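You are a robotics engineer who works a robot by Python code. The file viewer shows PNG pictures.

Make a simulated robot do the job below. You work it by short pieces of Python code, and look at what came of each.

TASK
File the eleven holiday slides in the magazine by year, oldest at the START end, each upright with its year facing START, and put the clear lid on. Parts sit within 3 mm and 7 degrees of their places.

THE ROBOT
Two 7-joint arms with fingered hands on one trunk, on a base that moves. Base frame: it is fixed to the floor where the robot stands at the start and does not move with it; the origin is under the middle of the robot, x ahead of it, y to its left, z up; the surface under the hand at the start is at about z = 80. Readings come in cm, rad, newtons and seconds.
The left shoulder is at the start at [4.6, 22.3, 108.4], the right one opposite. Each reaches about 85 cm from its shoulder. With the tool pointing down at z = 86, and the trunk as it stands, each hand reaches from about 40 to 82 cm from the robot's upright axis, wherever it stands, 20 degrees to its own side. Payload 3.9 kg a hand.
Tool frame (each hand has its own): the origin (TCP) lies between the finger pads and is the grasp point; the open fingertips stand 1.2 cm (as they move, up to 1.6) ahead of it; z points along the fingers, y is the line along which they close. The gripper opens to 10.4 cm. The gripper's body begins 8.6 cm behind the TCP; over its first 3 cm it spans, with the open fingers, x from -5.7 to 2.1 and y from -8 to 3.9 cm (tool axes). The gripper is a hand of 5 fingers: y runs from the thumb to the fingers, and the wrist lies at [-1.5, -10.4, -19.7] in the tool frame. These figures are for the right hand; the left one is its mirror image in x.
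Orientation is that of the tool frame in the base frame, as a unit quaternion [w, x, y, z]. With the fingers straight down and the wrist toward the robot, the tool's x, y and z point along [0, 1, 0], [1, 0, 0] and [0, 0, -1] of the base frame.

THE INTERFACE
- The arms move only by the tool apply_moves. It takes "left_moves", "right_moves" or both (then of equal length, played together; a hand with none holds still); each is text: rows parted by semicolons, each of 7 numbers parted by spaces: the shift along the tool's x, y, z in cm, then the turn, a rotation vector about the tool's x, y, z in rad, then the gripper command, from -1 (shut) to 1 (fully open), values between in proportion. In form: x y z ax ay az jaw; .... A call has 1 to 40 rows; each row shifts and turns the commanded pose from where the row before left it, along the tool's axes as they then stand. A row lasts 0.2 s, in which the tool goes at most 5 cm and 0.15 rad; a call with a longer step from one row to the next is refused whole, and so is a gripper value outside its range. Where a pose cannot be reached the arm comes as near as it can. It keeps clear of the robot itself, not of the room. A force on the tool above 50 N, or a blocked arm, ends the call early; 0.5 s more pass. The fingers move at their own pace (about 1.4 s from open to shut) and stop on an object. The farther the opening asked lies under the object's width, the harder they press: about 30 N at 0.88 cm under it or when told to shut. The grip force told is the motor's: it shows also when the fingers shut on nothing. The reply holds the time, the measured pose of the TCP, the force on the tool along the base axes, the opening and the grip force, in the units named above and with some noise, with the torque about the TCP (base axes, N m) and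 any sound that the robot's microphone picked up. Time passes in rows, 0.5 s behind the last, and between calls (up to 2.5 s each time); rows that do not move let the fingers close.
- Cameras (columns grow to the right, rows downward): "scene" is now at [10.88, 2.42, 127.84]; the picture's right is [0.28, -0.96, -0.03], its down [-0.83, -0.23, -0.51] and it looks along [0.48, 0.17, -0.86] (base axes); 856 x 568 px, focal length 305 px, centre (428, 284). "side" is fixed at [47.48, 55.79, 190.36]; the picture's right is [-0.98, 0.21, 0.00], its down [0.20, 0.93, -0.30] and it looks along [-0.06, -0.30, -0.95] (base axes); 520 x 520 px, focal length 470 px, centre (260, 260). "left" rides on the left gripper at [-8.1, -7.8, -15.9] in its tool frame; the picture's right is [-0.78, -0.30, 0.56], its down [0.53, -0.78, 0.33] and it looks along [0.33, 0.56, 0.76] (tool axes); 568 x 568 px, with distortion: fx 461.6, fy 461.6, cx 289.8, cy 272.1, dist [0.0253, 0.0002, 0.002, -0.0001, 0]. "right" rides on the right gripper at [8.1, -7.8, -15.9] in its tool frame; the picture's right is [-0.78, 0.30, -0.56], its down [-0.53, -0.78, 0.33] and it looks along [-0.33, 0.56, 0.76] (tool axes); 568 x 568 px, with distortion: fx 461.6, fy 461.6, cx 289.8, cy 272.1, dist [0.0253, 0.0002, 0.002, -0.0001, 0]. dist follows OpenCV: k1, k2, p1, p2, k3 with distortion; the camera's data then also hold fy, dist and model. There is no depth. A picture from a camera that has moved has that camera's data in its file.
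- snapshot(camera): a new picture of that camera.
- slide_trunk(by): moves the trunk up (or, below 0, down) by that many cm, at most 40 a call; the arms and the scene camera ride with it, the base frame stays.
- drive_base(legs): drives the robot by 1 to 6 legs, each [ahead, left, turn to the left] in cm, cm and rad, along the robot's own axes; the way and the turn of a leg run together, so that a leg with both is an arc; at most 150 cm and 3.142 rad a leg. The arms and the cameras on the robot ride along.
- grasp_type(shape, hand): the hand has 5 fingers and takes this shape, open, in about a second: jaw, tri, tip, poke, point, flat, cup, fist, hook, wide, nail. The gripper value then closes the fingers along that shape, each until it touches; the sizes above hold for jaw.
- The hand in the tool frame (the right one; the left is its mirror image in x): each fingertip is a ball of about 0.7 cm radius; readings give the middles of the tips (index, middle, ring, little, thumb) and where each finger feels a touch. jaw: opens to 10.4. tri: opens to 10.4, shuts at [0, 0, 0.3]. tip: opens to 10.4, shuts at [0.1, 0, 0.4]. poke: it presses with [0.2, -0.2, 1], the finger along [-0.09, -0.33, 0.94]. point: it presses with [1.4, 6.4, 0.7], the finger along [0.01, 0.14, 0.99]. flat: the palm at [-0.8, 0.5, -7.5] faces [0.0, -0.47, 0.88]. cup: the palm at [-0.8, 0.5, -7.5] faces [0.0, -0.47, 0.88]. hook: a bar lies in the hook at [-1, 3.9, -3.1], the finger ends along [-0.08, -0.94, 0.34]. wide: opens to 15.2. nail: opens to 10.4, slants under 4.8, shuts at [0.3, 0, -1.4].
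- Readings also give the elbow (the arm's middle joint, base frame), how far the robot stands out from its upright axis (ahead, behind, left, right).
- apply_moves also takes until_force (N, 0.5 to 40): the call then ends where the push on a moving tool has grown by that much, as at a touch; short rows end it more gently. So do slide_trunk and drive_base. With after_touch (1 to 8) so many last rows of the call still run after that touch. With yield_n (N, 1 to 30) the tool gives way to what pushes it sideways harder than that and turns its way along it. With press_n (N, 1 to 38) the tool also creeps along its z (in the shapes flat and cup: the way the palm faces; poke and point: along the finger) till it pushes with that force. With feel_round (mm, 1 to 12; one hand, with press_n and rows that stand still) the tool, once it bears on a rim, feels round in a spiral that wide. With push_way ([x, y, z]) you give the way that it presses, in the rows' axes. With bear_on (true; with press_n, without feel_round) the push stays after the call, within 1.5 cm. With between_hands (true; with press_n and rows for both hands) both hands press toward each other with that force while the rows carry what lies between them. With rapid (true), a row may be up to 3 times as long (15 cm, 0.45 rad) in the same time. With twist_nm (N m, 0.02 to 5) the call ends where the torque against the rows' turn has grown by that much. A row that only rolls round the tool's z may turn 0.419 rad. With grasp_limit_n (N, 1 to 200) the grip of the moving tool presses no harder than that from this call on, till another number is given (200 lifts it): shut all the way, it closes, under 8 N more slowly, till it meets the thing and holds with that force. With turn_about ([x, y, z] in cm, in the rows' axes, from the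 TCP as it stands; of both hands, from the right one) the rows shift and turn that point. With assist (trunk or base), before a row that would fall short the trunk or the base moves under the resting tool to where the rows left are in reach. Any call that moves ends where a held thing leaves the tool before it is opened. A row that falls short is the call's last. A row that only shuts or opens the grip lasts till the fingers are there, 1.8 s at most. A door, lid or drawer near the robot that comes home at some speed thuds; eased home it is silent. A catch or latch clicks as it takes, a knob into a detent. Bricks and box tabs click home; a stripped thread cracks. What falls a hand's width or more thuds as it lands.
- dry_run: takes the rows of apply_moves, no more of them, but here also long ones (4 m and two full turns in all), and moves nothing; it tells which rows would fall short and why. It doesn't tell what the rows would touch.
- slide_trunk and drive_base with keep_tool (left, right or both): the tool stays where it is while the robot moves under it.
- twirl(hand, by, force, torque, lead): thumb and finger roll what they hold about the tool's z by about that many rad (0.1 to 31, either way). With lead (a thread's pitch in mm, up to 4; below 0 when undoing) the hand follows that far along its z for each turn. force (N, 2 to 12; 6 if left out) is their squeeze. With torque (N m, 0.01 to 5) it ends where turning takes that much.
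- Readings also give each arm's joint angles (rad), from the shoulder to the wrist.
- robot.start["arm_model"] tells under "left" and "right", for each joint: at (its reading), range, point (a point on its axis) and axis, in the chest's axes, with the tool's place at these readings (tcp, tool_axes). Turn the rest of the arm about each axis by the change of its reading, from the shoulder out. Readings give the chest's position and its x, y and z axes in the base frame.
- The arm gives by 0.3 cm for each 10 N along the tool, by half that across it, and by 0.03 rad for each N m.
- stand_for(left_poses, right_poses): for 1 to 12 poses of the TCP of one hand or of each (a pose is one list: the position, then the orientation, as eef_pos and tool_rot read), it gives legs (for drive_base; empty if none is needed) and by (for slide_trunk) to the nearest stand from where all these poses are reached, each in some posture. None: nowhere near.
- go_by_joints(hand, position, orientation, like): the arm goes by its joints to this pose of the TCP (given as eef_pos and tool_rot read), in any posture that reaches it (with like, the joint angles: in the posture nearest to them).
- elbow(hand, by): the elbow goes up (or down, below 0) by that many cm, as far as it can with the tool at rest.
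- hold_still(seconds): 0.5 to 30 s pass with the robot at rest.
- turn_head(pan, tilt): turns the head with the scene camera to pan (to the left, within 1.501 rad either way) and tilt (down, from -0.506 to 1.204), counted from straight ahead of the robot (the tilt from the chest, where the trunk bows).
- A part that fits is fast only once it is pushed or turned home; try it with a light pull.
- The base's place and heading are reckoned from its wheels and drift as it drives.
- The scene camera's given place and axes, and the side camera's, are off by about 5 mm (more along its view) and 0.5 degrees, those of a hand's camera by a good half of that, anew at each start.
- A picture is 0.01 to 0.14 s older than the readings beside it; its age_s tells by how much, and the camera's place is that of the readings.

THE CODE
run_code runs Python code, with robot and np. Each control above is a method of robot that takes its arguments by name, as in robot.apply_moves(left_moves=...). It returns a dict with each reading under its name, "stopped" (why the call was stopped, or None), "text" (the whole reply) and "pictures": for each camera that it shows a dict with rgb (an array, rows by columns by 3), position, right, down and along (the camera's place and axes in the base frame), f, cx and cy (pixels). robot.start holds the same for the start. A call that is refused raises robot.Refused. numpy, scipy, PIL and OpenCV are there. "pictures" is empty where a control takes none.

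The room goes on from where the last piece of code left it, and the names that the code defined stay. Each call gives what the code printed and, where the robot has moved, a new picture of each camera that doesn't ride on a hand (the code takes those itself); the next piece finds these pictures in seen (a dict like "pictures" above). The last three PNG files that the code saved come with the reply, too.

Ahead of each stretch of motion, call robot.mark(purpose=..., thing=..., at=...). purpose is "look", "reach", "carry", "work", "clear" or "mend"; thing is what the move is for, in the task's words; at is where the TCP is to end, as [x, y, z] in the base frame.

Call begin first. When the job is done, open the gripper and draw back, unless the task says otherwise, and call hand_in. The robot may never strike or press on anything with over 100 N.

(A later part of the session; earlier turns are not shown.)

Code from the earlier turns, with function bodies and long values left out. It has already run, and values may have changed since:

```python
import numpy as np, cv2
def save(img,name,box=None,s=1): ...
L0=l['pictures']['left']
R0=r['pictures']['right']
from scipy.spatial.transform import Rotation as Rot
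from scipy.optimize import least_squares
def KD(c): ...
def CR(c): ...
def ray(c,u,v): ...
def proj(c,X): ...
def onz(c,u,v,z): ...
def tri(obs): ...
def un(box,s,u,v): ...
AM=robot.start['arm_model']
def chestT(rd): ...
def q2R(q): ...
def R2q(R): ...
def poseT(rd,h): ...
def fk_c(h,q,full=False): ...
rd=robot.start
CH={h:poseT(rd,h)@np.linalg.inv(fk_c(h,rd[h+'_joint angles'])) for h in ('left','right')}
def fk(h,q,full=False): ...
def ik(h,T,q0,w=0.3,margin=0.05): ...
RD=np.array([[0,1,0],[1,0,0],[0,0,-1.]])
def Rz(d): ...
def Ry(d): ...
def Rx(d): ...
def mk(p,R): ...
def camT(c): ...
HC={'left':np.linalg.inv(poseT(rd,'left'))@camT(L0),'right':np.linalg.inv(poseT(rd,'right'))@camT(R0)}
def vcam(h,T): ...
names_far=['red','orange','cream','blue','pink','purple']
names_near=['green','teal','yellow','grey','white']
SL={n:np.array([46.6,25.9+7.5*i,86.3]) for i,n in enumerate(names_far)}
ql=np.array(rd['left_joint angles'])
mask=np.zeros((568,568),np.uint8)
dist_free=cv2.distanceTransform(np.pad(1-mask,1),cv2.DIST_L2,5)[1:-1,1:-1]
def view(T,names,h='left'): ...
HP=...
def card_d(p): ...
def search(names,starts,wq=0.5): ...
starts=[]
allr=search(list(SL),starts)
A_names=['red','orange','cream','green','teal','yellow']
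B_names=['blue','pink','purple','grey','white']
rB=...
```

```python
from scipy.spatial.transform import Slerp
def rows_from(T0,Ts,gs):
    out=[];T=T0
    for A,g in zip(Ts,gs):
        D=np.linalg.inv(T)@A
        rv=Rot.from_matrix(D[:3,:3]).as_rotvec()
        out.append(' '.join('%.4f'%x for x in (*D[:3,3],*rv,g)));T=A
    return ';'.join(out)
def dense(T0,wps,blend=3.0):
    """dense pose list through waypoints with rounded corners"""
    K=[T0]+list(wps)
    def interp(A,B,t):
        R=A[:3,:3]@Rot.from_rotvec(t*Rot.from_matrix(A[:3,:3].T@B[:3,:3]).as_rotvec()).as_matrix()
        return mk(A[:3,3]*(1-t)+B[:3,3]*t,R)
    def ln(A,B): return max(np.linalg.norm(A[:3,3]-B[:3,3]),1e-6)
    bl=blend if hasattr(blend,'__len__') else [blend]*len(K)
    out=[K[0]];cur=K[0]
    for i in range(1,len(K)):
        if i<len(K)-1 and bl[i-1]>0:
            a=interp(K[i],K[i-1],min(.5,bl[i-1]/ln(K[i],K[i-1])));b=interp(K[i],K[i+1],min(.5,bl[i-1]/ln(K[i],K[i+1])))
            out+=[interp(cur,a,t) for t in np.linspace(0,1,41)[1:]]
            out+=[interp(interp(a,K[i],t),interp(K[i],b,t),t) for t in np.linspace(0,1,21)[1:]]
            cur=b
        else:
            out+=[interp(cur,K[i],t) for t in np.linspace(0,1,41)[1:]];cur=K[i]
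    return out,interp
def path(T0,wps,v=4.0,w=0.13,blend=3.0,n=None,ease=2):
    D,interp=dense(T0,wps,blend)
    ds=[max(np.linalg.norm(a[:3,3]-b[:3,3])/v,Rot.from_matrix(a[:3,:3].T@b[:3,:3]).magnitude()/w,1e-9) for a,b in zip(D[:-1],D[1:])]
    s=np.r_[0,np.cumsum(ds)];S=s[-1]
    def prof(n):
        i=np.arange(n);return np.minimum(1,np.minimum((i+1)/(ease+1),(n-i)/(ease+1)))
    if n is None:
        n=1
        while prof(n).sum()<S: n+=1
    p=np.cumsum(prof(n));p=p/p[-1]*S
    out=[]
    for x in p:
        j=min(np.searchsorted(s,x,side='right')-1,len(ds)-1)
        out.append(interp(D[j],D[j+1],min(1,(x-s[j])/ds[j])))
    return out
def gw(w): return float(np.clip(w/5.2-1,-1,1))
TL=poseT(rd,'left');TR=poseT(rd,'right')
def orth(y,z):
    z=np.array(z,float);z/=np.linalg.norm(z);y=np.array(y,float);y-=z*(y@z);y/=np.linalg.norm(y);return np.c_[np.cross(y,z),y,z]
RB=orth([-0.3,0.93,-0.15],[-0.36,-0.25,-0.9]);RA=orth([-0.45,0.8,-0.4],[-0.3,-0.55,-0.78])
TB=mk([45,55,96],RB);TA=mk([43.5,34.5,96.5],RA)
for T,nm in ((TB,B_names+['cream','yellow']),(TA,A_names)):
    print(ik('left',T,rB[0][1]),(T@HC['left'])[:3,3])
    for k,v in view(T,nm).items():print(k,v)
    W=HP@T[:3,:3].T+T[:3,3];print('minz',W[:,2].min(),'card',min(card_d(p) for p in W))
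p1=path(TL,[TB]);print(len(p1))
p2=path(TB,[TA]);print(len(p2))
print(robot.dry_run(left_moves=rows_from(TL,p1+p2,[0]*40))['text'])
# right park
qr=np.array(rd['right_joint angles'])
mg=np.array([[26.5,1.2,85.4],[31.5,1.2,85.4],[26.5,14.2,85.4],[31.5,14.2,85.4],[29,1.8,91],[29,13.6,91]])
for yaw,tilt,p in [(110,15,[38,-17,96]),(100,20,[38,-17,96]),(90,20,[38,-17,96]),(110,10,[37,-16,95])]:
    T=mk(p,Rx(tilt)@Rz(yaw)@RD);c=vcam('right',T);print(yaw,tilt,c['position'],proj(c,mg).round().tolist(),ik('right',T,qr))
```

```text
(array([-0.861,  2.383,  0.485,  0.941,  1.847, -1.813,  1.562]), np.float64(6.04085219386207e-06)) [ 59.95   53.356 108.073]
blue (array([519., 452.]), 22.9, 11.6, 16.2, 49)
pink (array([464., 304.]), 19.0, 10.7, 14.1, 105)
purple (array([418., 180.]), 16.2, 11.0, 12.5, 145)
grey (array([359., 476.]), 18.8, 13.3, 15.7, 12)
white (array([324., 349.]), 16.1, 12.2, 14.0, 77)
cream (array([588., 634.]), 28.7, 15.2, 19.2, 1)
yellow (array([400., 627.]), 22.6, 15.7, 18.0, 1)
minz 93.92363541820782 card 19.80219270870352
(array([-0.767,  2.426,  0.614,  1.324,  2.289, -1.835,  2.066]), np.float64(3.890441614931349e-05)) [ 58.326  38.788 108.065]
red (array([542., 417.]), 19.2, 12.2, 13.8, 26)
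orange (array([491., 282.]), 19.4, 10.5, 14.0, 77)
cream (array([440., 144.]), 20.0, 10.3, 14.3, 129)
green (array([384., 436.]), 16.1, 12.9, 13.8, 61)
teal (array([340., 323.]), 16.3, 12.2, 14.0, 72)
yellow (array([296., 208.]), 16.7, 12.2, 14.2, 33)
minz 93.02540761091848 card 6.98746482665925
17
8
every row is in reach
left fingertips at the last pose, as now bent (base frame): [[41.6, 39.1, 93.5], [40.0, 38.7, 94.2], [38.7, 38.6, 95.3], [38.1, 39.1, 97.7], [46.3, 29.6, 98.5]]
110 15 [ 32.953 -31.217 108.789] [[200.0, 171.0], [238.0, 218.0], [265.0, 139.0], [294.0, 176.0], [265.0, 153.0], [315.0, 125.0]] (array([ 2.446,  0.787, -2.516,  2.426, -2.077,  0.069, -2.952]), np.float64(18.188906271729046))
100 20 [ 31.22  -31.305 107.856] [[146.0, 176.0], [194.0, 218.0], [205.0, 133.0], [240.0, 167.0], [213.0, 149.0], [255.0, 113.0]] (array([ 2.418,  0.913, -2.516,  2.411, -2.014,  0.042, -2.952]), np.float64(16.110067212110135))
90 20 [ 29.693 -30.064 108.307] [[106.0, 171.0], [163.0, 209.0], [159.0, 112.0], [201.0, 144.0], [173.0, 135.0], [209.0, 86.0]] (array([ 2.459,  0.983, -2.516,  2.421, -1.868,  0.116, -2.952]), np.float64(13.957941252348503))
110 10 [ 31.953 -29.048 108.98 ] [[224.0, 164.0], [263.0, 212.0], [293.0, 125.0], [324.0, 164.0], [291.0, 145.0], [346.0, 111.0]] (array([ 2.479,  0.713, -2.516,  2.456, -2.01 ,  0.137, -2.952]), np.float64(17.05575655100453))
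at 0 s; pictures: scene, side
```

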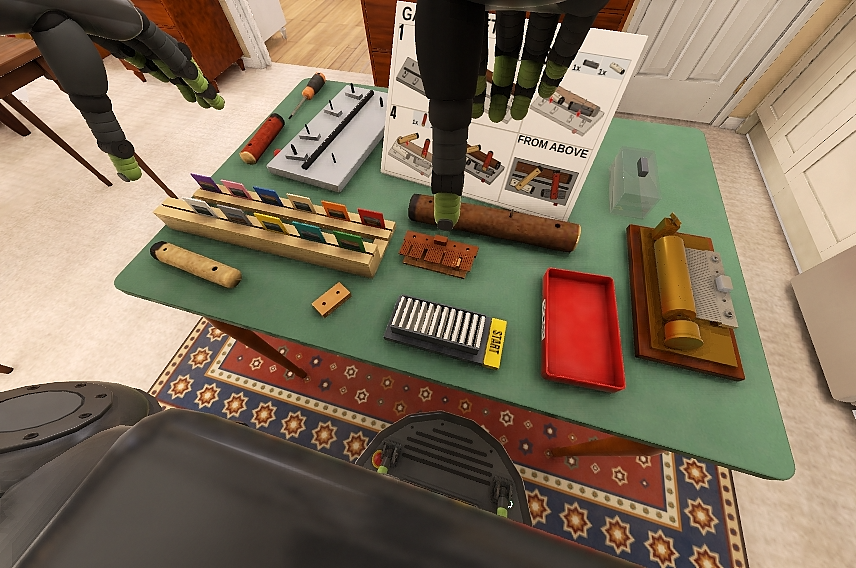

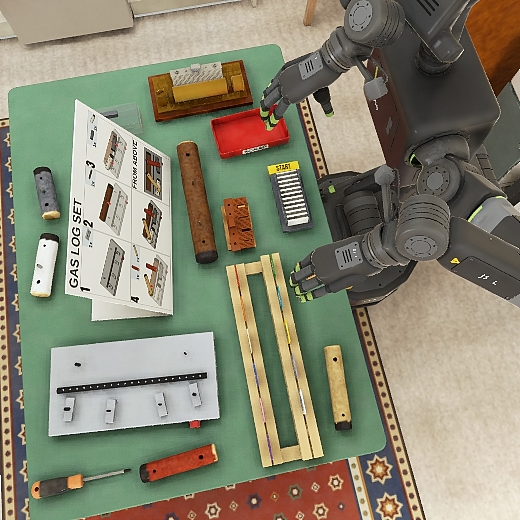

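```python
rng=np.random.default_rng(0)
def ikall(h,T,n=30):
    rg=np.array(AM[h]['range']);out=[]
    for i in range(n):
        q,e=ik(h,T,rng.uniform(rg[:,0],rg[:,1])*.8,w=0.01,margin=.15)
        if e<.1 and not any(np.abs(q-s).max()<.5 for s in out): out.append(q)
    return out
for yaw,tilt,p in [(100,20,[38,-17,96]),(90,10,[38,-15,96]),(70,20,[40,-13,97])]:
    T=mk(p,Rx(tilt)@Rz(yaw)@RD);c=vcam('right',T);print(yaw,tilt,c['position'],proj(c,mg).round().tolist())
    pp=path(TR,[T]);print(len(pp),robot.dry_run(right_moves=rows_from(TR,pp,[1]*40))['text'])
    for q in ikall('right',T,15): print('   ',q,fk('right',q,True)[1][3])
```

```text
100 20 [ 31.22  -31.305 107.856] [[146.0, 176.0], [194.0, 218.0], [205.0, 133.0], [240.0, 167.0], [213.0, 149.0], [255.0, 113.0]]
16 right hand would fall short: row 11, 12, 13, 14, 15, 16 (row 11: joint 7 at its end (1 is at the shoulder); short by 1.6 cm and 0.087 rad; another posture of the arm reaches the last pose; with assist the robot looks for a place from which the rows are in reach)
right fingertips at the last pose, as now bent (base frame): [[36.5, -11.7, 97.5], [38.1, -11.3, 97.5], [39.8, -11.2, 98.0], [41.3, -11.8, 99.8], [39.1, -22.5, 93.7]]
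    [ 2.411  1.056 -2.416  1.918 -0.256  0.959  1.556] [ 17.348 -50.018 118.942]
    [-0.77   2.065  0.782  1.918 -0.294  0.967  1.591] [ 17.312 -50.325 118.125]
    [ 0.96   0.959 -0.522  1.918 -1.036  1.452  2.224] [ 19.301 -48.412  96.868]
    [ 0.988  0.985 -0.569  1.918  2.129 -1.424 -0.935] [ 19.121 -48.865  97.678]
    [ 1.335  1.146 -1.056  1.918 -0.818  1.227  2.051] [ 17.961 -51.295 104.343]
90 10 [ 29.693 -25.729 110.389] [[121.0, 145.0], [180.0, 187.0], [184.0, 71.0], [229.0, 107.0], [189.0, 111.0], [236.0, 45.0]]
15 right hand would fall short: row 11, 12, 13, 14, 15 (row 11: joint 7 at its end (1 is at the shoulder); short by 0.8 cm and 0.052 rad; another posture of the arm reaches the last pose; with assist the robot looks for a place from which the rows are in reach)
right fingertips at the last pose, as now bent (base frame): [[37.4, -9.3, 96.6], [39.1, -9.2, 96.5], [40.8, -9.3, 96.9], [42.3, -9.8, 98.7], [38.0, -20.9, 94.7]]
    [ 1.069  0.909 -0.596  2.018  1.896 -1.456 -0.574] [ 21.562 -47.32   97.795]
    [ 2.397  1.025 -2.288  2.018 -0.556  0.83   2.044] [ 18.135 -49.372 119.551]
    [ 1.811  1.13  -1.556  2.018 -0.906  1.042  2.335] [ 19.107 -50.931 110.598]
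    [-0.522  2.275  0.527  2.018 -0.231  0.745  1.757] [ 17.862 -46.471 125.23 ]
    [ 0.902  0.655 -0.276  2.018 -1.411  1.749  2.64 ] [ 23.476 -41.677  91.391]
70 20 [ 29.434 -22.937 110.445] [[-38.0, 223.0], [53.0, 245.0], [7.0, 112.0], [76.0, 137.0], [29.0, 162.0], [58.0, 68.0]]
12 right hand would fall short: row 10, 11, 12 (row 10: joint 7 at its end (1 is at the shoulder); short by 1.3 cm and 0.07 rad; another posture of the arm reaches the last pose; with assist the robot looks for a place from which the rows are in reach)
right fingertips at the last pose, as now bent (base frame): [[41.5, -7.7, 98.5], [43.1, -8.1, 98.2], [44.7, -8.8, 98.4], [46.1, -10.1, 100.0], [38.0, -18.2, 94.8]]
    [ 1.255  1.116 -0.935  2.083 -1.196  0.978  2.797] [ 18.355 -50.881 103.067]
    [-0.399  2.416  0.266  2.082 -2.701 -0.531 -1.715] [ 17.288 -43.509 129.277]
    [ 0.972  0.956 -0.546  2.083  1.794 -1.198 -0.269] [ 19.509 -48.333  96.976]
    [ 1.927  1.184 -1.74   2.083 -0.912  0.717  2.6  ] [ 17.31  -51.747 111.665]
    [ 1.71   1.187 -1.484  2.082  2.132 -0.789 -0.468] [ 17.562 -51.786 109.116]
at 0 s; pictures: scene, side
```

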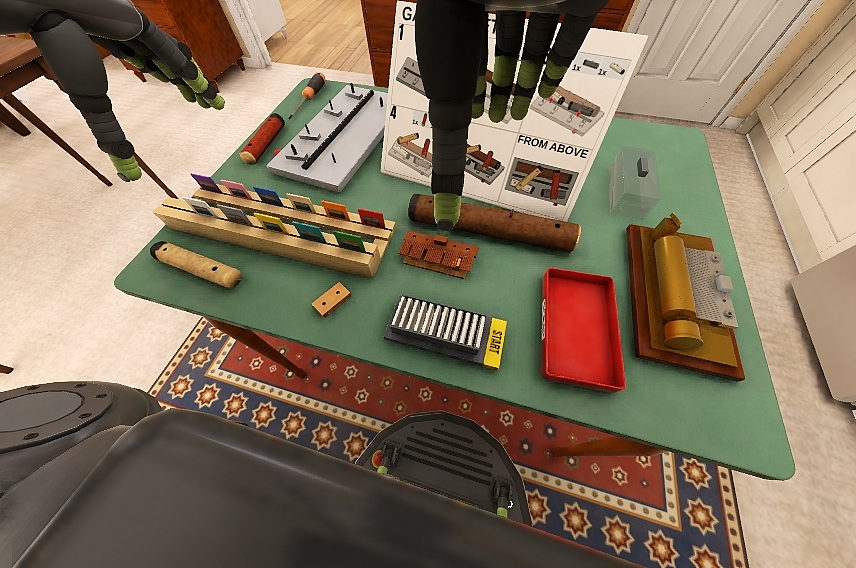

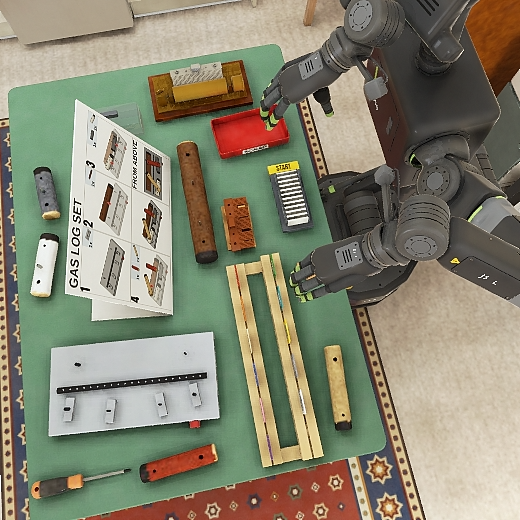

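```python
TP=mk([38,-17,96],Rx(20)@Rz(100)@RD)
HPR=HP*[-1,1,1]
for q0 in ([1.335,1.146,-1.056,1.918,2.32,-1.227,-1.09],[1.8,1.13,-1.55,1.918,2.5,-1.05,-1.2],[2.2,1.1,-2.1,1.918,2.7,-1.0,-1.4],[2.411,1.056,-2.416,1.918,-0.256,0.959,1.556],[2.411,1.056,-2.416,1.918,-2.8,-0.959,-1.556]):
    q1,e=ik('right',TP,np.array(q0));print(q1,e)
    for t in np.linspace(0,1,9):
        T,ps=fk('right',qr+(q1-qr)*t,True);W=HPR@T[:3,:3].T+T[:3,3]
        print('   ',T[:3,3],'z',T[:3,2],'elb',ps[3],'wr',ps[5],'card',round(min(card_d(p) for p in W),1))
```

```text
[ 1.335  1.146 -1.055  1.918  2.323 -1.227 -1.09 ] 1.4234397161318679e-07
    [ 29.62   5.47 113.84] z [ 0.001 -0.001 -1.   ] elb [ 21.672 -26.134 135.54 ] wr [ 19.143   3.998 133.553] card 22.0
    [ 20.757  10.439 114.361] z [-0.584  0.368 -0.724] elb [ 25.288 -30.022 131.733] wr [ 23.697   0.153 134.01 ] card 28.3
    [ 17.677  13.401 124.326] z [-0.778  0.627 -0.048] elb [ 27.791 -33.805 127.206] wr [ 28.386  -4.111 133.226] card 32.4
    [ 25.291  11.938 135.412] z [-0.425  0.679  0.599] elb [ 29.028 -37.424 122.296] wr [ 32.814  -8.713 131.218] card 30.5
    [ 40.15    6.074 138.269] z [0.255 0.547 0.797] elb [ 28.944 -40.826 117.374] wr [ 36.614 -13.556 128.133] card 19.8
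    [ 53.3    -1.794 129.661] z [0.825 0.355 0.44 ] elb [ 27.596 -43.96  112.808] wr [ 39.492 -18.537 124.227] card 12.7
    [ 57.129  -8.747 114.396] z [ 0.947  0.238 -0.216] elb [ 25.14  -46.777 108.939] wr [ 41.255 -23.544 119.836] card 5.7
    [ 50.41  -13.464 101.122] z [ 0.592  0.251 -0.766] elb [ 21.825 -49.233 106.048] wr [ 41.835 -28.461 115.338] card 5.0
    [ 38. -17.  96.] z [-0.     0.342 -0.94 ] elb [ 17.969 -51.29  104.334] wr [ 41.293 -33.171 111.106] card 14.1
[ 1.76   1.19  -1.582  1.918  2.498 -1.104 -1.24 ] 4.002329707413978e-06
    [ 29.62   5.47 113.84] z [ 0.001 -0.001 -1.   ] elb [ 21.672 -26.134 135.54 ] wr [ 19.143   3.998 133.553] card 22.0
    [ 21.747   9.356 113.6  ] z [-0.557  0.346 -0.755] elb [ 24.098 -30.189 132.746] wr [ 23.97    0.094 133.843] card 27.2
    [ 19.056  12.816 122.036] z [-0.747  0.651 -0.138] elb [ 25.765 -34.119 129.414] wr [ 28.657  -4.167 132.99 ] card 30.5
    [ 26.26   12.608 132.185] z [-0.418  0.769  0.484] elb [ 26.568 -37.86  125.737] wr [ 32.94   -8.716 131.056] card 29.4
    [ 40.504   7.357 135.299] z [0.24  0.657 0.715] elb [ 26.452 -41.353 121.928] wr [ 36.577 -13.481 128.162] card 19.8
    [ 53.319  -1.177 127.572] z [0.813 0.413 0.41 ] elb [ 25.411 -44.544 118.207] wr [ 39.363 -18.388 124.487] card 13.0
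    [ 57.002  -9.343 113.012] z [ 0.951  0.217 -0.222] elb [ 23.493 -47.382 114.788] wr [ 41.136 -23.358 120.249] card 3.4
    [ 50.16  -14.469 100.243] z [ 0.599  0.196 -0.776] elb [ 20.795 -49.82  111.87 ] wr [ 41.793 -28.312 115.699] card 5.5
    [ 38. -17.  96.] z [-0.     0.342 -0.94 ] elb [ 17.458 -51.822 109.621] wr [ 41.293 -33.172 111.106] card 14.1
[ 2.184  1.142 -2.109  1.918  2.706 -1.008 -1.423] 2.1447995897093887e-06
    [ 29.62   5.47 113.84] z [ 0.001 -0.001 -1.   ] elb [ 21.672 -26.134 135.54 ] wr [ 19.143   3.998 133.553] card 22.0
    [ 22.435   8.396 112.764] z [-0.537  0.315 -0.782] elb [ 22.92  -30.    133.765] wr [ 24.138   0.278 133.542] card 26.3
    [ 20.134  12.276 119.858] z [-0.719  0.659 -0.22 ] elb [ 23.72  -33.764 131.591] wr [ 28.822  -3.911 132.627] card 29.0
    [ 27.352  13.096 129.131] z [-0.399  0.839  0.371] elb [ 24.019 -37.369 129.095] wr [ 33.016  -8.484 130.815] card 27.3
    [ 41.399   8.101 132.32 ] z [0.248 0.743 0.622] elb [ 23.779 -40.761 126.364] wr [ 36.546 -13.338 128.151] card 19.8
    [ 53.866  -1.426 125.258] z [0.818 0.448 0.362] elb [ 22.979 -43.89  123.489] wr [ 39.257 -18.361 124.718] card 12.2
    [ 57.029 -10.846 111.375] z [ 0.955  0.175 -0.241] elb [ 21.615 -46.706 120.567] wr [ 41.013 -23.428 120.631] card 0.9
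    [ 49.769 -16.015  99.244] z [ 0.597  0.131 -0.792] elb [ 19.701 -49.166 117.694] wr [ 41.713 -28.409 116.037] card 6.1
    [ 38. -17.  96.] z [-0.     0.342 -0.94 ] elb [ 17.269 -51.231 114.965] wr [ 41.293 -33.172 111.105] card 14.1
[ 2.411  1.056 -2.416  1.918 -0.256  0.959  1.556] 1.8118325466527038e-08
    [ 29.62   5.47 113.84] z [ 0.001 -0.001 -1.   ] elb [ 21.672 -26.134 135.54 ] wr [ 19.143   3.998 133.553] card 22.0
    [ 31.966   3.73  112.455] z [-0.113  0.303 -0.946] elb [ 22.307 -29.664 134.327] wr [ 24.232   0.557 133.207] card 18.4
    [ 34.556   1.551 111.095] z [-0.075  0.566 -0.821] elb [ 22.644 -33.126 132.794] wr [ 28.955  -3.495 132.159] card 16.4
    [ 37.124  -1.291 109.412] z [ 0.087  0.714 -0.694] elb [ 22.656 -36.477 130.971] wr [ 33.145  -8.055 130.364] card 17.3
    [ 39.203  -4.75  107.17 ] z [ 0.294  0.715 -0.634] elb [ 22.321 -39.67  128.895] wr [ 36.644 -12.989 127.813] card 15.2
    [ 40.336  -8.493 104.374] z [ 0.441  0.596 -0.671] elb [ 21.626 -42.662 126.607] wr [ 39.31  -18.144 124.533] card 11.5
    [ 40.321 -12.023 101.303] z [ 0.443  0.434 -0.784] elb [ 20.564 -45.411 124.153] wr [ 41.024 -23.346 120.586] card 11.0
    [ 39.355 -14.907  98.389] z [ 0.277  0.326 -0.904] elb [ 19.134 -47.874 121.582] wr [ 41.699 -28.416 116.068] card 14.4
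    [ 38. -17.  96.] z [-0.     0.342 -0.94 ] elb [ 17.348 -50.017 118.944] wr [ 41.285 -33.171 111.108] card 14.1
[ 2.289  0.793 -2.516  1.785 -2.812 -0.909 -2.05 ] 11.117653369065902
    [ 29.62   5.47 113.84] z [ 0.001 -0.001 -1.   ] elb [ 21.672 -26.134 135.54 ] wr [ 19.143   3.998 133.553] card 22.0
    [ 36.536   8.236 114.611] z [ 0.085  0.2   -0.976] elb [ 22.854 -28.61  134.205] wr [ 24.763   1.581 132.433] card 15.3
    [ 42.758   9.242 115.61 ] z [ 0.172  0.349 -0.921] elb [ 23.823 -31.077 132.669] wr [ 30.071  -1.499 130.582] card 10.9
    [ 47.612   8.7   115.924] z [ 0.243  0.452 -0.858] elb [ 24.554 -33.516 130.955] wr [ 34.877  -5.182 127.991] card 9.5
    [ 50.671   6.961 114.843] z [ 0.283  0.518 -0.807] elb [ 25.021 -35.911 129.091] wr [ 38.994  -9.386 124.688] card 9.0
    [ 51.714   4.275 111.987] z [ 0.282  0.56  -0.779] elb [ 25.207 -38.243 127.108] wr [ 42.247 -14.01  120.737] card 6.8
    [ 50.636   0.678 107.403] z [ 0.233  0.581 -0.779] elb [ 25.096 -40.491 125.04 ] wr [ 44.487 -18.934 116.238] card 3.2
    [ 47.383  -3.956 101.605] z [ 0.131  0.583 -0.802] elb [ 24.679 -42.636 122.924] wr [ 45.591 -24.026 111.326] card 4.2
    [42.014 -9.766 95.535] z [-0.026  0.559 -0.829] elb [ 23.953 -44.661 120.798] wr [ 45.476 -29.148 106.159] card 9.5
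at 0 s; pictures: none, as the robot has not moved
```

```python
def dry(h,T0,wps):
    r=robot.dry_run(**{h+'_moves':rows_from(T0,wps,[0]*len(wps))});return r['text'].split('\n')[0]
for y0,y1 in [(0,90),(0,-90),(-90,0),(-45,45)]:
    w=[mk([45,-22,105],RD),mk([69,-22,97],Rz(y0)@RD),mk([69,-22,88],Rz(y0)@RD),mk([69,-22,98],Rz(y0)@RD),mk([45,-20,100],Rz((y0+y1)/2)@RD),mk([29,7.7,98],Rz(y1)@RD),mk([29,7.7,89],Rz(y1)@RD)]
    print(y0,y1,dry('right',TR,w))
    q=qr
    for T in w:
        q,e=ik('right',T,q);print('     ',q,round(e,2))
```

```text
0 90 every row is in reach
      [ 2.415  1.002 -1.875  2.092 -1.647  1.347 -2.049] 0.0
      [ 1.983  0.533 -1.877  1.104 -1.641  1.011 -2.502] 0.0
      [ 1.853  0.544 -1.931  1.144 -1.75   0.864 -2.396] 0.0
      [ 1.993  0.53  -1.862  1.094 -1.636  1.031 -2.515] 0.0
      [ 1.54   1.045 -1.009  2.013 -1.571  1.363 -2.952] 0.55
      [ 1.606  0.319 -1.171  2.112 -1.582  1.299 -2.916] 0.0
      [ 1.433  0.362 -1.324  2.159 -1.803  1.193 -2.95 ] 0.0
0 -90 every row is in reach
      [ 2.415  1.002 -1.875  2.092 -1.647  1.347 -2.049] 0.0
      [ 1.983  0.533 -1.877  1.104 -1.641  1.011 -2.502] 0.0
      [ 1.853  0.544 -1.931  1.144 -1.75   0.864 -2.396] 0.0
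      [ 1.993  0.53  -1.862  1.094 -1.636  1.031 -2.515] 0.0
      [ 2.36   0.674 -1.988  2.058 -1.672  1.669 -1.101] 0.0
      [ 2.413 -0.315 -1.861  1.549 -0.785  1.807  0.016] 0.0
      [ 2.156 -0.351 -1.912  1.592 -0.976  1.736  0.158] 0.0
-90 0 right hand would fall short: row 2, 3, 4 (row 2: the arm is stretched; short by 0.9 cm and 0.052 rad; another posture of the arm reaches the last pose; with assist the robot looks for a place from which the rows are in reach)
      [ 2.415  1.002 -1.875  2.092 -1.647  1.347 -2.049] 0.0
      [ 1.817 -0.102 -1.661  0.127 -2.097  1.767 -1.451] 1.89
      [ 1.679 -0.103 -1.699  0.127 -2.077  1.662 -1.369] 1.48
      [ 1.833 -0.102 -1.657  0.127 -2.1    1.778 -1.46 ] 1.99
      [ 2.009  0.731 -1.571  2.058 -1.84   1.957 -1.156] 0.0
      [ 2.014 -0.016 -1.437  2.155 -1.766  1.855 -1.02 ] 0.0
      [ 1.876 -0.058 -1.669  2.202 -1.982  1.78  -0.902] 0.0
-45 45 every row is in reach
      [ 2.415  1.002 -1.875  2.092 -1.647  1.347 -2.049] 0.0
      [ 2.007  0.298 -1.999  0.933 -1.766  1.378 -1.717] 0.0
      [ 1.879  0.308 -2.047  0.978 -1.84   1.266 -1.594] 0.0
      [ 2.019  0.294 -1.99   0.92  -1.762  1.392 -1.733] 0.0
      [ 2.273  0.978 -1.86   2.168 -1.791  1.313 -1.917] 0.0
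      [ 2.195  0.272 -1.625  2.273 -1.784  1.124 -1.764] 0.0
      [ 1.996  0.21  -1.799  2.324 -2.137  1.137 -1.603] 0.0
at 0 s; pictures: scene, side
```

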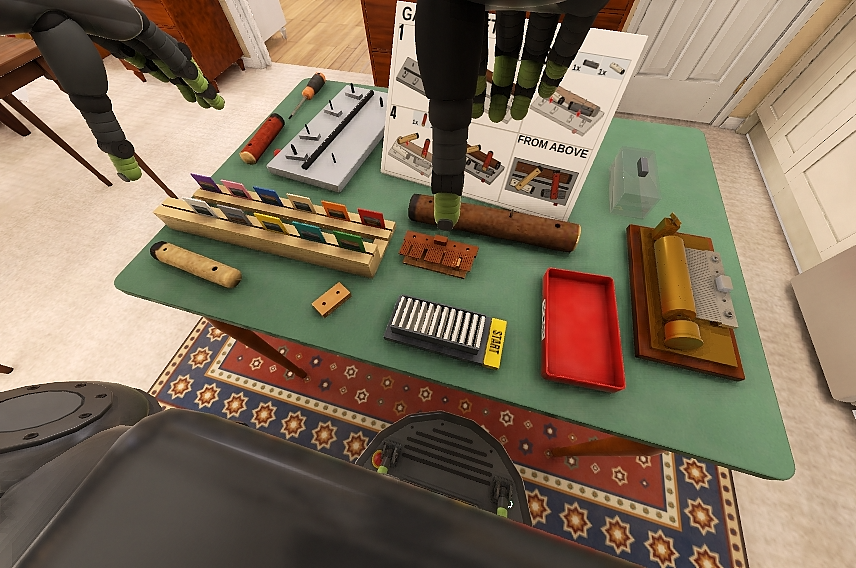

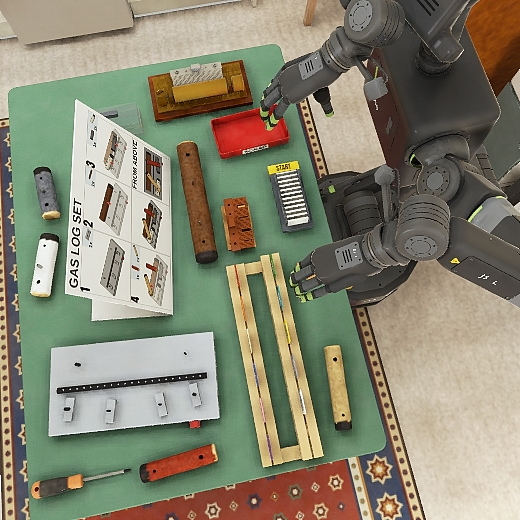

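```python
def search_r():
    rg=np.array(AM['right']['range']);lo=rg[:,0]+.2;hi=rg[:,1]-.2
    pp=np.vstack([mg,[[26.5,1.8,92],[31.5,1.8,92],[26.5,13.6,92],[31.5,13.6,92]]])
    def f(q):
        T,ps=fk('right',q,True);C=T@HC['right']
        Y=(pp-C[:3,3])@C[:3,:3]; d=np.linalg.norm(Y,axis=1)
        uv=461.6*Y[:,:2]/np.maximum(Y[:,2:],1)+[290,272];uv[:,0]=568-uv[:,0]
        out=np.maximum(0,uv[:,0]-535)+np.maximum(0,35-uv[:,1])+np.maximum(0,uv[:,1]-535)+np.maximum(0,35-uv[:,0])
        out+=np.minimum(np.maximum(0,330+np.maximum(0,uv[:,1]-400)*.6-uv[:,0]),np.maximum(0,uv[:,1]-170))
        W=HPR@T[:3,:3].T+T[:3,3]
        return np.r_[(d-30)*.1,out*.1,np.maximum(0,93-W[:,2])*2,np.maximum(0,W[:,1]+11)*2,[max(0,5-card_d(p))*2 for p in W],(C[0,3]-29)*.3,0.8*(q-qr),max(0,105-ps[3][2])*.2]
    res=[]
    for yaw in (0,30,60):
        for tilt in (20,50):
            s=ik('right',mk([38,-17,100],Rx(tilt)@Rz(yaw)@RD),qr)[0]
            o=least_squares(f,np.clip(s,lo+1e-3,hi-1e-3),bounds=(lo,hi),max_nfev=200);res.append((o.cost,o.x))
    res.sort(key=lambda a:a[0]);return res
rr=search_r()
for c,q in rr[:4]:
    T,ps=fk('right',q,True);print(round(c,1),q,'tcp',T[:3,3],'cam',(T@HC['right'])[:3,3],'y',T[:3,1],'z',T[:3,2],'ang',np.degrees(Rot.from_matrix(T[:3,:3]@RD.T).magnitude()).round(),'elb',ps[3]);print(proj(vcam('right',T),mg).round().tolist())
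TP=fk('right',rr[0][1])
pp=path(TR,[TP]);print(len(pp),robot.dry_run(right_moves=rows_from(TR,pp,[1]*40))['text'])
```

```text
5.5 [ 2.107  1.278 -1.794  2.313 -0.928  1.141 -2.23 ] tcp [ 25.749 -14.118  98.272] cam [ 30.475 -17.659 117.147] y [ 0.742  0.399 -0.538] z [-0.67   0.438 -0.6  ] ang 55.0 elb [ 13.965 -52.96  112.819]
[[194.0, 209.0], [231.0, 156.0], [88.0, 124.0], [121.0, 75.0], [168.0, 154.0], [58.0, 69.0]]
5.5 [ 2.107  1.278 -1.794  2.313 -0.928  1.141 -2.23 ] tcp [ 25.749 -14.118  98.272] cam [ 30.475 -17.659 117.147] y [ 0.742  0.399 -0.538] z [-0.67   0.438 -0.6  ] ang 55.0 elb [ 13.965 -52.96  112.819]
[[194.0, 209.0], [231.0, 156.0], [88.0, 124.0], [121.0, 75.0], [168.0, 154.0], [58.0, 69.0]]
5.5 [ 2.107  1.278 -1.794  2.313 -0.928  1.141 -2.23 ] tcp [ 25.749 -14.118  98.272] cam [ 30.475 -17.659 117.147] y [ 0.742  0.399 -0.538] z [-0.67   0.438 -0.6  ] ang 55.0 elb [ 13.965 -52.96  112.819]
[[194.0, 209.0], [231.0, 156.0], [88.0, 124.0], [121.0, 75.0], [168.0, 154.0], [58.0, 69.0]]
5.5 [ 2.107  1.278 -1.794  2.313 -0.928  1.141 -2.23 ] tcp [ 25.749 -14.118  98.272] cam [ 30.475 -17.659 117.147] y [ 0.742  0.399 -0.538] z [-0.67   0.438 -0.6  ] ang 55.0 elb [ 13.965 -52.96  112.819]
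[[194.0, 209.0], [231.0, 156.0], [88.0, 124.0], [121.0, 75.0], [168.0, 154.0], [58.0, 69.0]]
10 every row is in reach
right fingertips at the last pose, as now bent (base frame): [[29.9, -11.3, 95.2], [29.9, -12.6, 94.1], [30.2, -14.1, 93.3], [31.3, -16.2, 93.7], [21.3, -16.5, 101.2]]
at 0 s; pictures: scene, side
```

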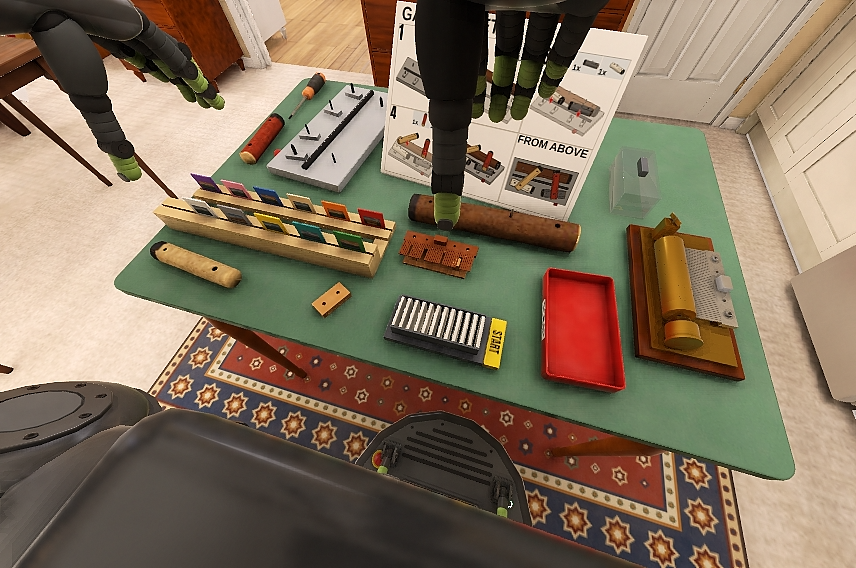

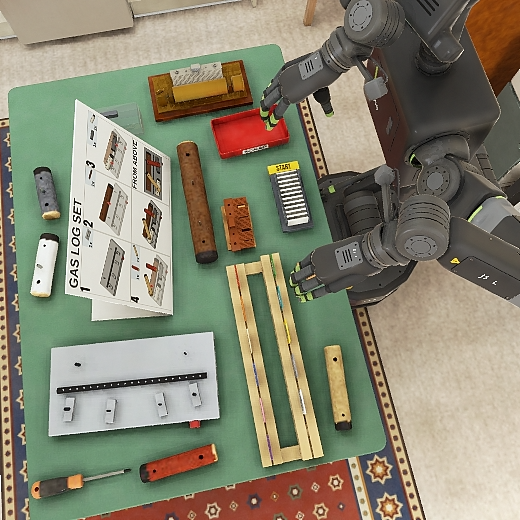

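```python
def search_r(zc):
    rg=np.array(AM['right']['range']);lo=rg[:,0]+.2;hi=rg[:,1]-.2
    pp=np.vstack([mg,[[26.5,1.8,92],[31.5,1.8,92],[26.5,13.6,92],[31.5,13.6,92]]])
    def f(q):
        T,ps=fk('right',q,True);C=T@HC['right']
        Y=(pp-C[:3,3])@C[:3,:3]; d=np.linalg.norm(Y,axis=1)
        uv=461.6*Y[:,:2]/np.maximum(Y[:,2:],1)+[290,272];uv[:,0]=568-uv[:,0]
        out=np.maximum(0,uv[:,0]-535)+np.maximum(0,35-uv[:,1])+np.maximum(0,uv[:,1]-535)+np.maximum(0,35-uv[:,0])
        out+=np.minimum(np.maximum(0,330+np.maximum(0,uv[:,1]-400)*.6-uv[:,0]),np.maximum(0,uv[:,1]-170))
        W=HPR@T[:3,:3].T+T[:3,3]
        return np.r_[(d-30)*.1,out*.1,np.maximum(0,92-W[:,2])*2,np.maximum(0,W[:,1]+11)*2,[max(0,5-card_d(p))*2 for p in W],(C[0,3]-31)*.2,0.8*(q-qr),max(0,100-ps[3][2])*.3,max(0,C[2,3]-zc),max(0,96-ps[5][2])*2]
    res=[]
    for yaw in (0,30,60):
        for tilt in (20,50,80):
            s=ik('right',mk([38,-17,100],Rx(tilt)@Rz(yaw)@RD),qr)[0]
            o=least_squares(f,np.clip(s,lo+1e-3,hi-1e-3),bounds=(lo,hi),max_nfev=200);res.append((o.cost,o.x))
    res.sort(key=lambda a:a[0]);return res
for zc in (104,109):
    rr=search_r(zc)
    for c,q in rr[:1]:
        T,ps=fk('right',q,True);print(round(c,1),q,'tcp',T[:3,3],'cam',(T@HC['right'])[:3,3],'y',T[:3,1],'z',T[:3,2],'ang',np.degrees(Rot.from_matrix(T[:3,:3]@RD.T).magnitude()).round(),'elb',ps[3],'wr',ps[5]);print(proj(vcam('right',T),mg).round().tolist())
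    TP=fk('right',rr[0][1])
    pp=path(TR,[TP]);print(len(pp),robot.dry_run(right_moves=rows_from(TR,pp,[1]*40))['text'])
```

```text
10.3 [ 1.972  1.464 -2.366  2.278 -2.44  -0.484 -1.635] tcp [ 34.165 -13.297  96.063] cam [ 24.745 -28.54  104.431] y [0.868 0.233 0.438] z [-0.101  0.947 -0.304] ang 79.0 elb [  8.551 -54.59  108.598] wr [ 27.818 -34.75   96.216]
[[119.0, 540.0], [185.0, 482.0], [66.0, 473.0], [120.0, 434.0], [111.0, 439.0], [64.0, 402.0]]
13 right hand would fall short: row 6, 7, 8, 9, 10, 11, 12, 13 (row 6: joint 4 at its end (1 is at the shoulder); short by 2.4 cm and 0.122 rad; another posture of the arm reaches the last pose; with assist the robot looks for a place from which the rows are in reach)
right fingertips at the last pose, as now bent (base frame): [[39.0, -11.6, 98.9], [39.9, -11.9, 97.5], [40.7, -12.6, 96.1], [41.5, -14.8, 95.4], [29.1, -14.5, 93.3]]
9.2 [ 2.018  1.471 -2.366  2.313 -2.553 -0.291 -1.234] tcp [ 34.819 -13.044  95.161] cam [ 27.46  -27.686 106.233] y [0.97  0.182 0.158] z [-0.133  0.951 -0.279] ang 76.0 elb [  8.333 -54.623 108.761] wr [ 27.613 -34.084  97.599]
[[154.0, 534.0], [202.0, 463.0], [85.0, 477.0], [126.0, 426.0], [118.0, 449.0], [61.0, 415.0]]
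13 right hand would fall short: row 6, 7, 8, 9, 10, 11, 12, 13 (row 6: joint 4 at its end (1 is at the shoulder); short by 1.3 cm and 0.052 rad; another posture of the arm reaches the last pose; with assist the robot looks for a place from which the rows are in reach)
right fingertips at the last pose, as now bent (base frame): [[40.4, -11.6, 96.4], [40.8, -11.9, 94.8], [41.2, -12.7, 93.3], [41.5, -15.0, 92.4], [29.1, -14.0, 94.1]]
at 0 s; pictures: scene, side
```

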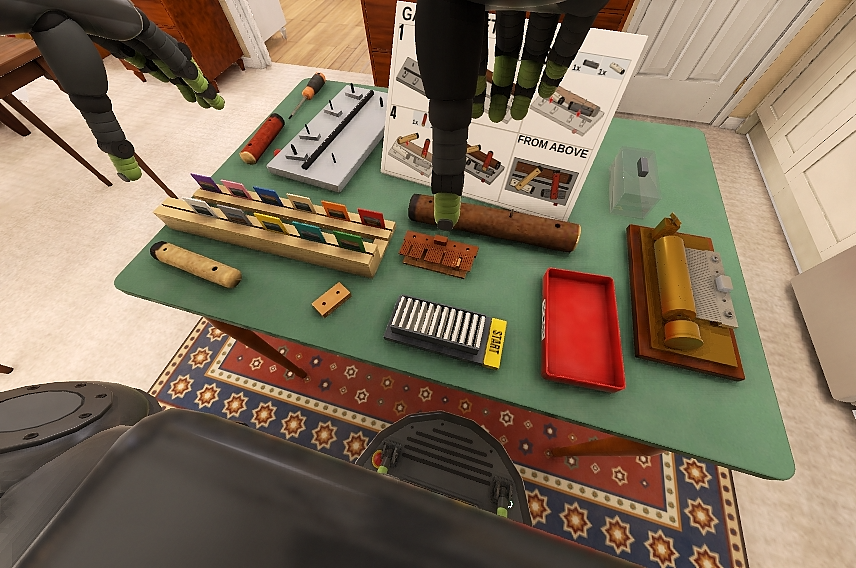

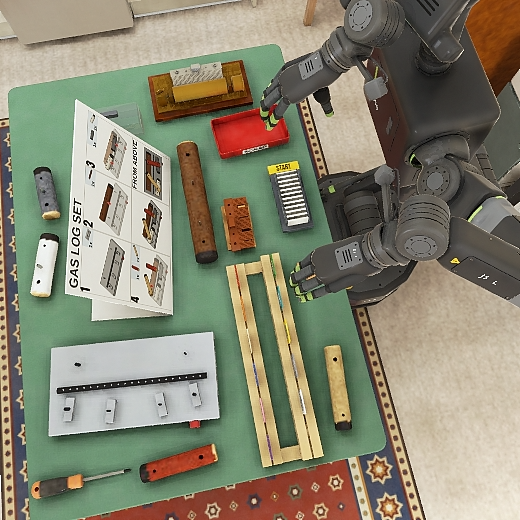

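```python
for y,z,p in [([0.95,0.15,-0.15],[-0.22,0.88,-0.42],[34,-14,96]),([0.95,0.15,-0.05],[-0.2,0.88,-0.42],[36,-14,96]),([0.9,0.3,-0.1],[-0.3,0.82,-0.48],[35,-14,95])]:
    TP=mk(p,orth(y,z));c=vcam('right',TP);print(c['position'],proj(c,mg).round().tolist())
    via=path(TR,[TP],n=2,ease=0)[0];via[:3,3]=[39,-6,106]
    pp=path(TR,[via,TP],blend=10);print(len(pp),robot.dry_run(right_moves=rows_from(TR,pp,[1]*40))['text'])
    q=qr
    for T in pp: q,e=ik('right',T,q)
    print(q,e,fk('right',q,True)[1][[3,5]])
```

```text
[ 30.269 -25.772 111.449] [[161.0, 467.0], [191.0, 400.0], [71.0, 419.0], [100.0, 367.0], [113.0, 410.0], [33.0, 373.0]]
11 every row is in reach
right fingertips at the last pose, as now bent (base frame): [[39.7, -12.6, 95.4], [39.6, -13.2, 93.8], [39.6, -14.3, 92.4], [39.7, -16.7, 91.9], [28.3, -14.9, 96.7]]
[ 1.817  1.534 -1.868  2.37  -1.073  0.41  -2.395] 4.0950297835992054e-05 [[  6.617 -54.837 108.408]
 [ 28.068 -33.772 104.623]]
[ 31.156 -26.161 110.826] [[137.0, 504.0], [175.0, 434.0], [54.0, 445.0], [88.0, 392.0], [93.0, 440.0], [19.0, 395.0]]
11 every row is in reach
right fingertips at the last pose, as now bent (base frame): [[41.7, -12.5, 95.9], [41.8, -13.1, 94.3], [41.9, -14.2, 92.9], [42.1, -16.5, 92.4], [30.2, -15.0, 96.2]]
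[ 1.726  1.491 -1.806  2.306 -0.919  0.351 -2.637] 6.115346729758473e-05 [[  8.026 -54.668 108.303]
 [ 29.757 -34.063 103.682]]
[ 31.61  -25.526 110.711] [[127.0, 447.0], [169.0, 384.0], [49.0, 381.0], [86.0, 333.0], [87.0, 382.0], [17.0, 330.0]]
11 every row is in reach
right fingertips at the last pose, as now bent (base frame): [[40.4, -11.8, 94.7], [40.6, -12.6, 93.2], [40.8, -13.7, 91.9], [41.3, -16.1, 91.5], [29.4, -15.6, 95.3]]
[ 1.706  1.457 -1.761  2.266 -0.889  0.483 -2.713] 3.242019333170605e-05 [[  9.134 -54.492 108.321]
 [ 31.094 -34.031 104.166]]
at 0 s; pictures: scene, side
```

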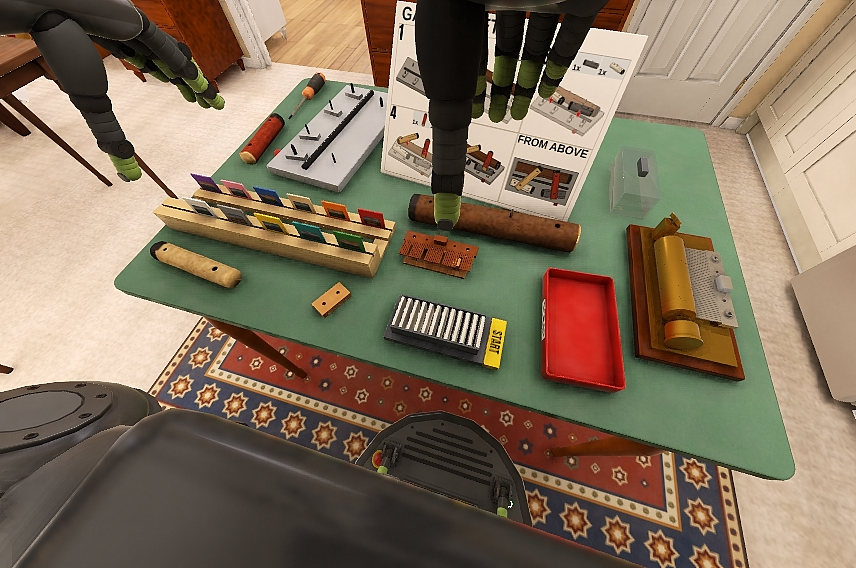

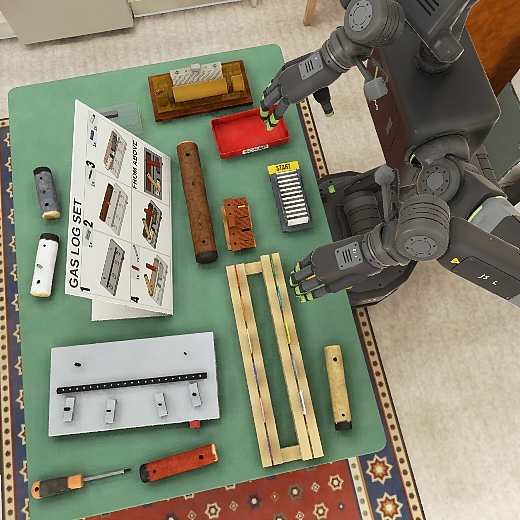

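```python
LOG=[];VIEWS=[]
ST={'rd':robot.start}
def note(r):
    ST['rd']=r;LOG.append({k:v for k,v in r.items() if k!='pictures'});return r
def cur(h): return poseT(ST['rd'],h)
def brief(r,h='left'):
    print('t',r['clock'],'stopped:',r['stopped'],'|',h,np.array(r[h+'_eef_pos']),np.array(r[h+'_tool_rot']),'F',r[h+'_wrist_force'],'w',r[h+'_gripper_width'],'g',r[h+'_grasp_force'],'q',np.array(r[h+'_joint angles']))
def snap(cam,tag=''):
    c=robot.snapshot(camera=cam)['pictures'][cam];c=dict(c);c['cam']=cam;c['tag']=tag;c['rd']=LOG[-1] if LOG else None
    VIEWS.append(c);return c
TP=mk([33.5,-14,95.5],orth([0.95,0.18,-0.12],[-0.25,0.88,-0.41]))
via=path(TR,[TP],n=2,ease=0)[0];via[:3,3]=[39,-6,106]
p1=path(TL,[TB]);pr=path(TR,[via,TP],blend=10,n=len(p1))
print(proj(vcam('right',TP),mg).round().tolist())
lm=rows_from(TL,p1,[1]*40);rm=rows_from(TR,pr,[1]*40)
d=robot.dry_run(left_moves=lm,right_moves=rm)['text'];print(d)
if d.startswith('every row'):
    robot.mark(purpose='look',thing='years on the holiday slides',at=[float(x) for x in TB[:3,3]])
    r=note(robot.apply_moves(left_moves=lm,right_moves=rm));print(r['text'])
    LB=snap('left','B');RP=snap('right','park');S1=snap('scene')
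    save(LB['rgb'],'a.png',s=2);save(RP['rgb'],'b.png',s=2)
```

```text
[[162.0, 452.0], [195.0, 388.0], [78.0, 402.0], [108.0, 352.0], [117.0, 392.0], [43.0, 354.0]]
every row is in reach
left fingertips at the last pose, as now bent (base frame): [[43.9, 60.5, 94.5], [42.4, 60.2, 95.1], [41.0, 60.0, 96.2], [40.4, 59.9, 98.5], [46.9, 49.3, 96.5]]
right fingertips at the last pose, as now bent (base frame): [[39.1, -12.3, 95.0], [39.1, -13.0, 93.4], [39.2, -14.0, 92.0], [39.4, -16.4, 91.5], [27.8, -15.2, 96.1]]
clock: 4.5
left_eef_pos: [45.04, 54.67, 95.92]
left_tool_rot: [-0.2, -0.131, 0.966, -0.1]
left_wrist_force: [-0.7, 0.7, 0.8]
left_torque: [-0.02, -0.01, 0.01]
left_gripper_width: 10.36
left_grasp_force: 0.0
left_shape: jaw
left_fingertips: [[-0.64, 5.82, 0.34], [1.02, 5.9, 0.41], [2.84, 5.94, -0.02], [4.31, 5.7, -1.88], [-0.01, -5.87, 0.2]]
left_joint angles: [-0.806, 2.464, 0.265, 0.96, 2.019, -1.714, 1.532]
left_elbow: [26.49, 42.42, 122.25]
right_eef_pos: [33.43, -14.07, 95.27]
right_tool_rot: [-0.455, 0.555, 0.631, 0.294]
right_wrist_force: [0.3, -0.5, 0.6]
right_torque: [0.02, 0.0, -0.03]
right_gripper_width: 10.35
right_grasp_force: 0.2
right_shape: jaw
right_fingertips: [[0.63, 5.85, 0.34], [-1.04, 5.86, 0.45], [-2.8, 5.89, -0.02], [-4.28, 5.7, -1.95], [0.06, -5.88, 0.2]]
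right_joint angles: [1.712, 1.538, -1.803, 2.358, -0.942, 0.4, -2.587]
right_elbow: [7.75, -54.86, 108.24]
left joints allow a turn about the tool's z of: [2.618, -0.349]
right joints allow a turn about the tool's z of: [0.0, 0.0]
trunk travel left (down, up): [-20.5, 18.7]
robot x, y, heading: [0.2, 0.04, -0.006]
stands out: [59.0, 41.9, 63.0, 61.7]
chest position: [-0.53, -0.02, 108.92]
chest axes: [[0.9934, -0.0001, -0.1146], [0.0, 1.0, -0.0002], [0.1146, 0.0002, 0.9934]]
head pan, tilt: [0.29, 0.923]
at 4 s; pictures: scene, side, a.png, b.png
```

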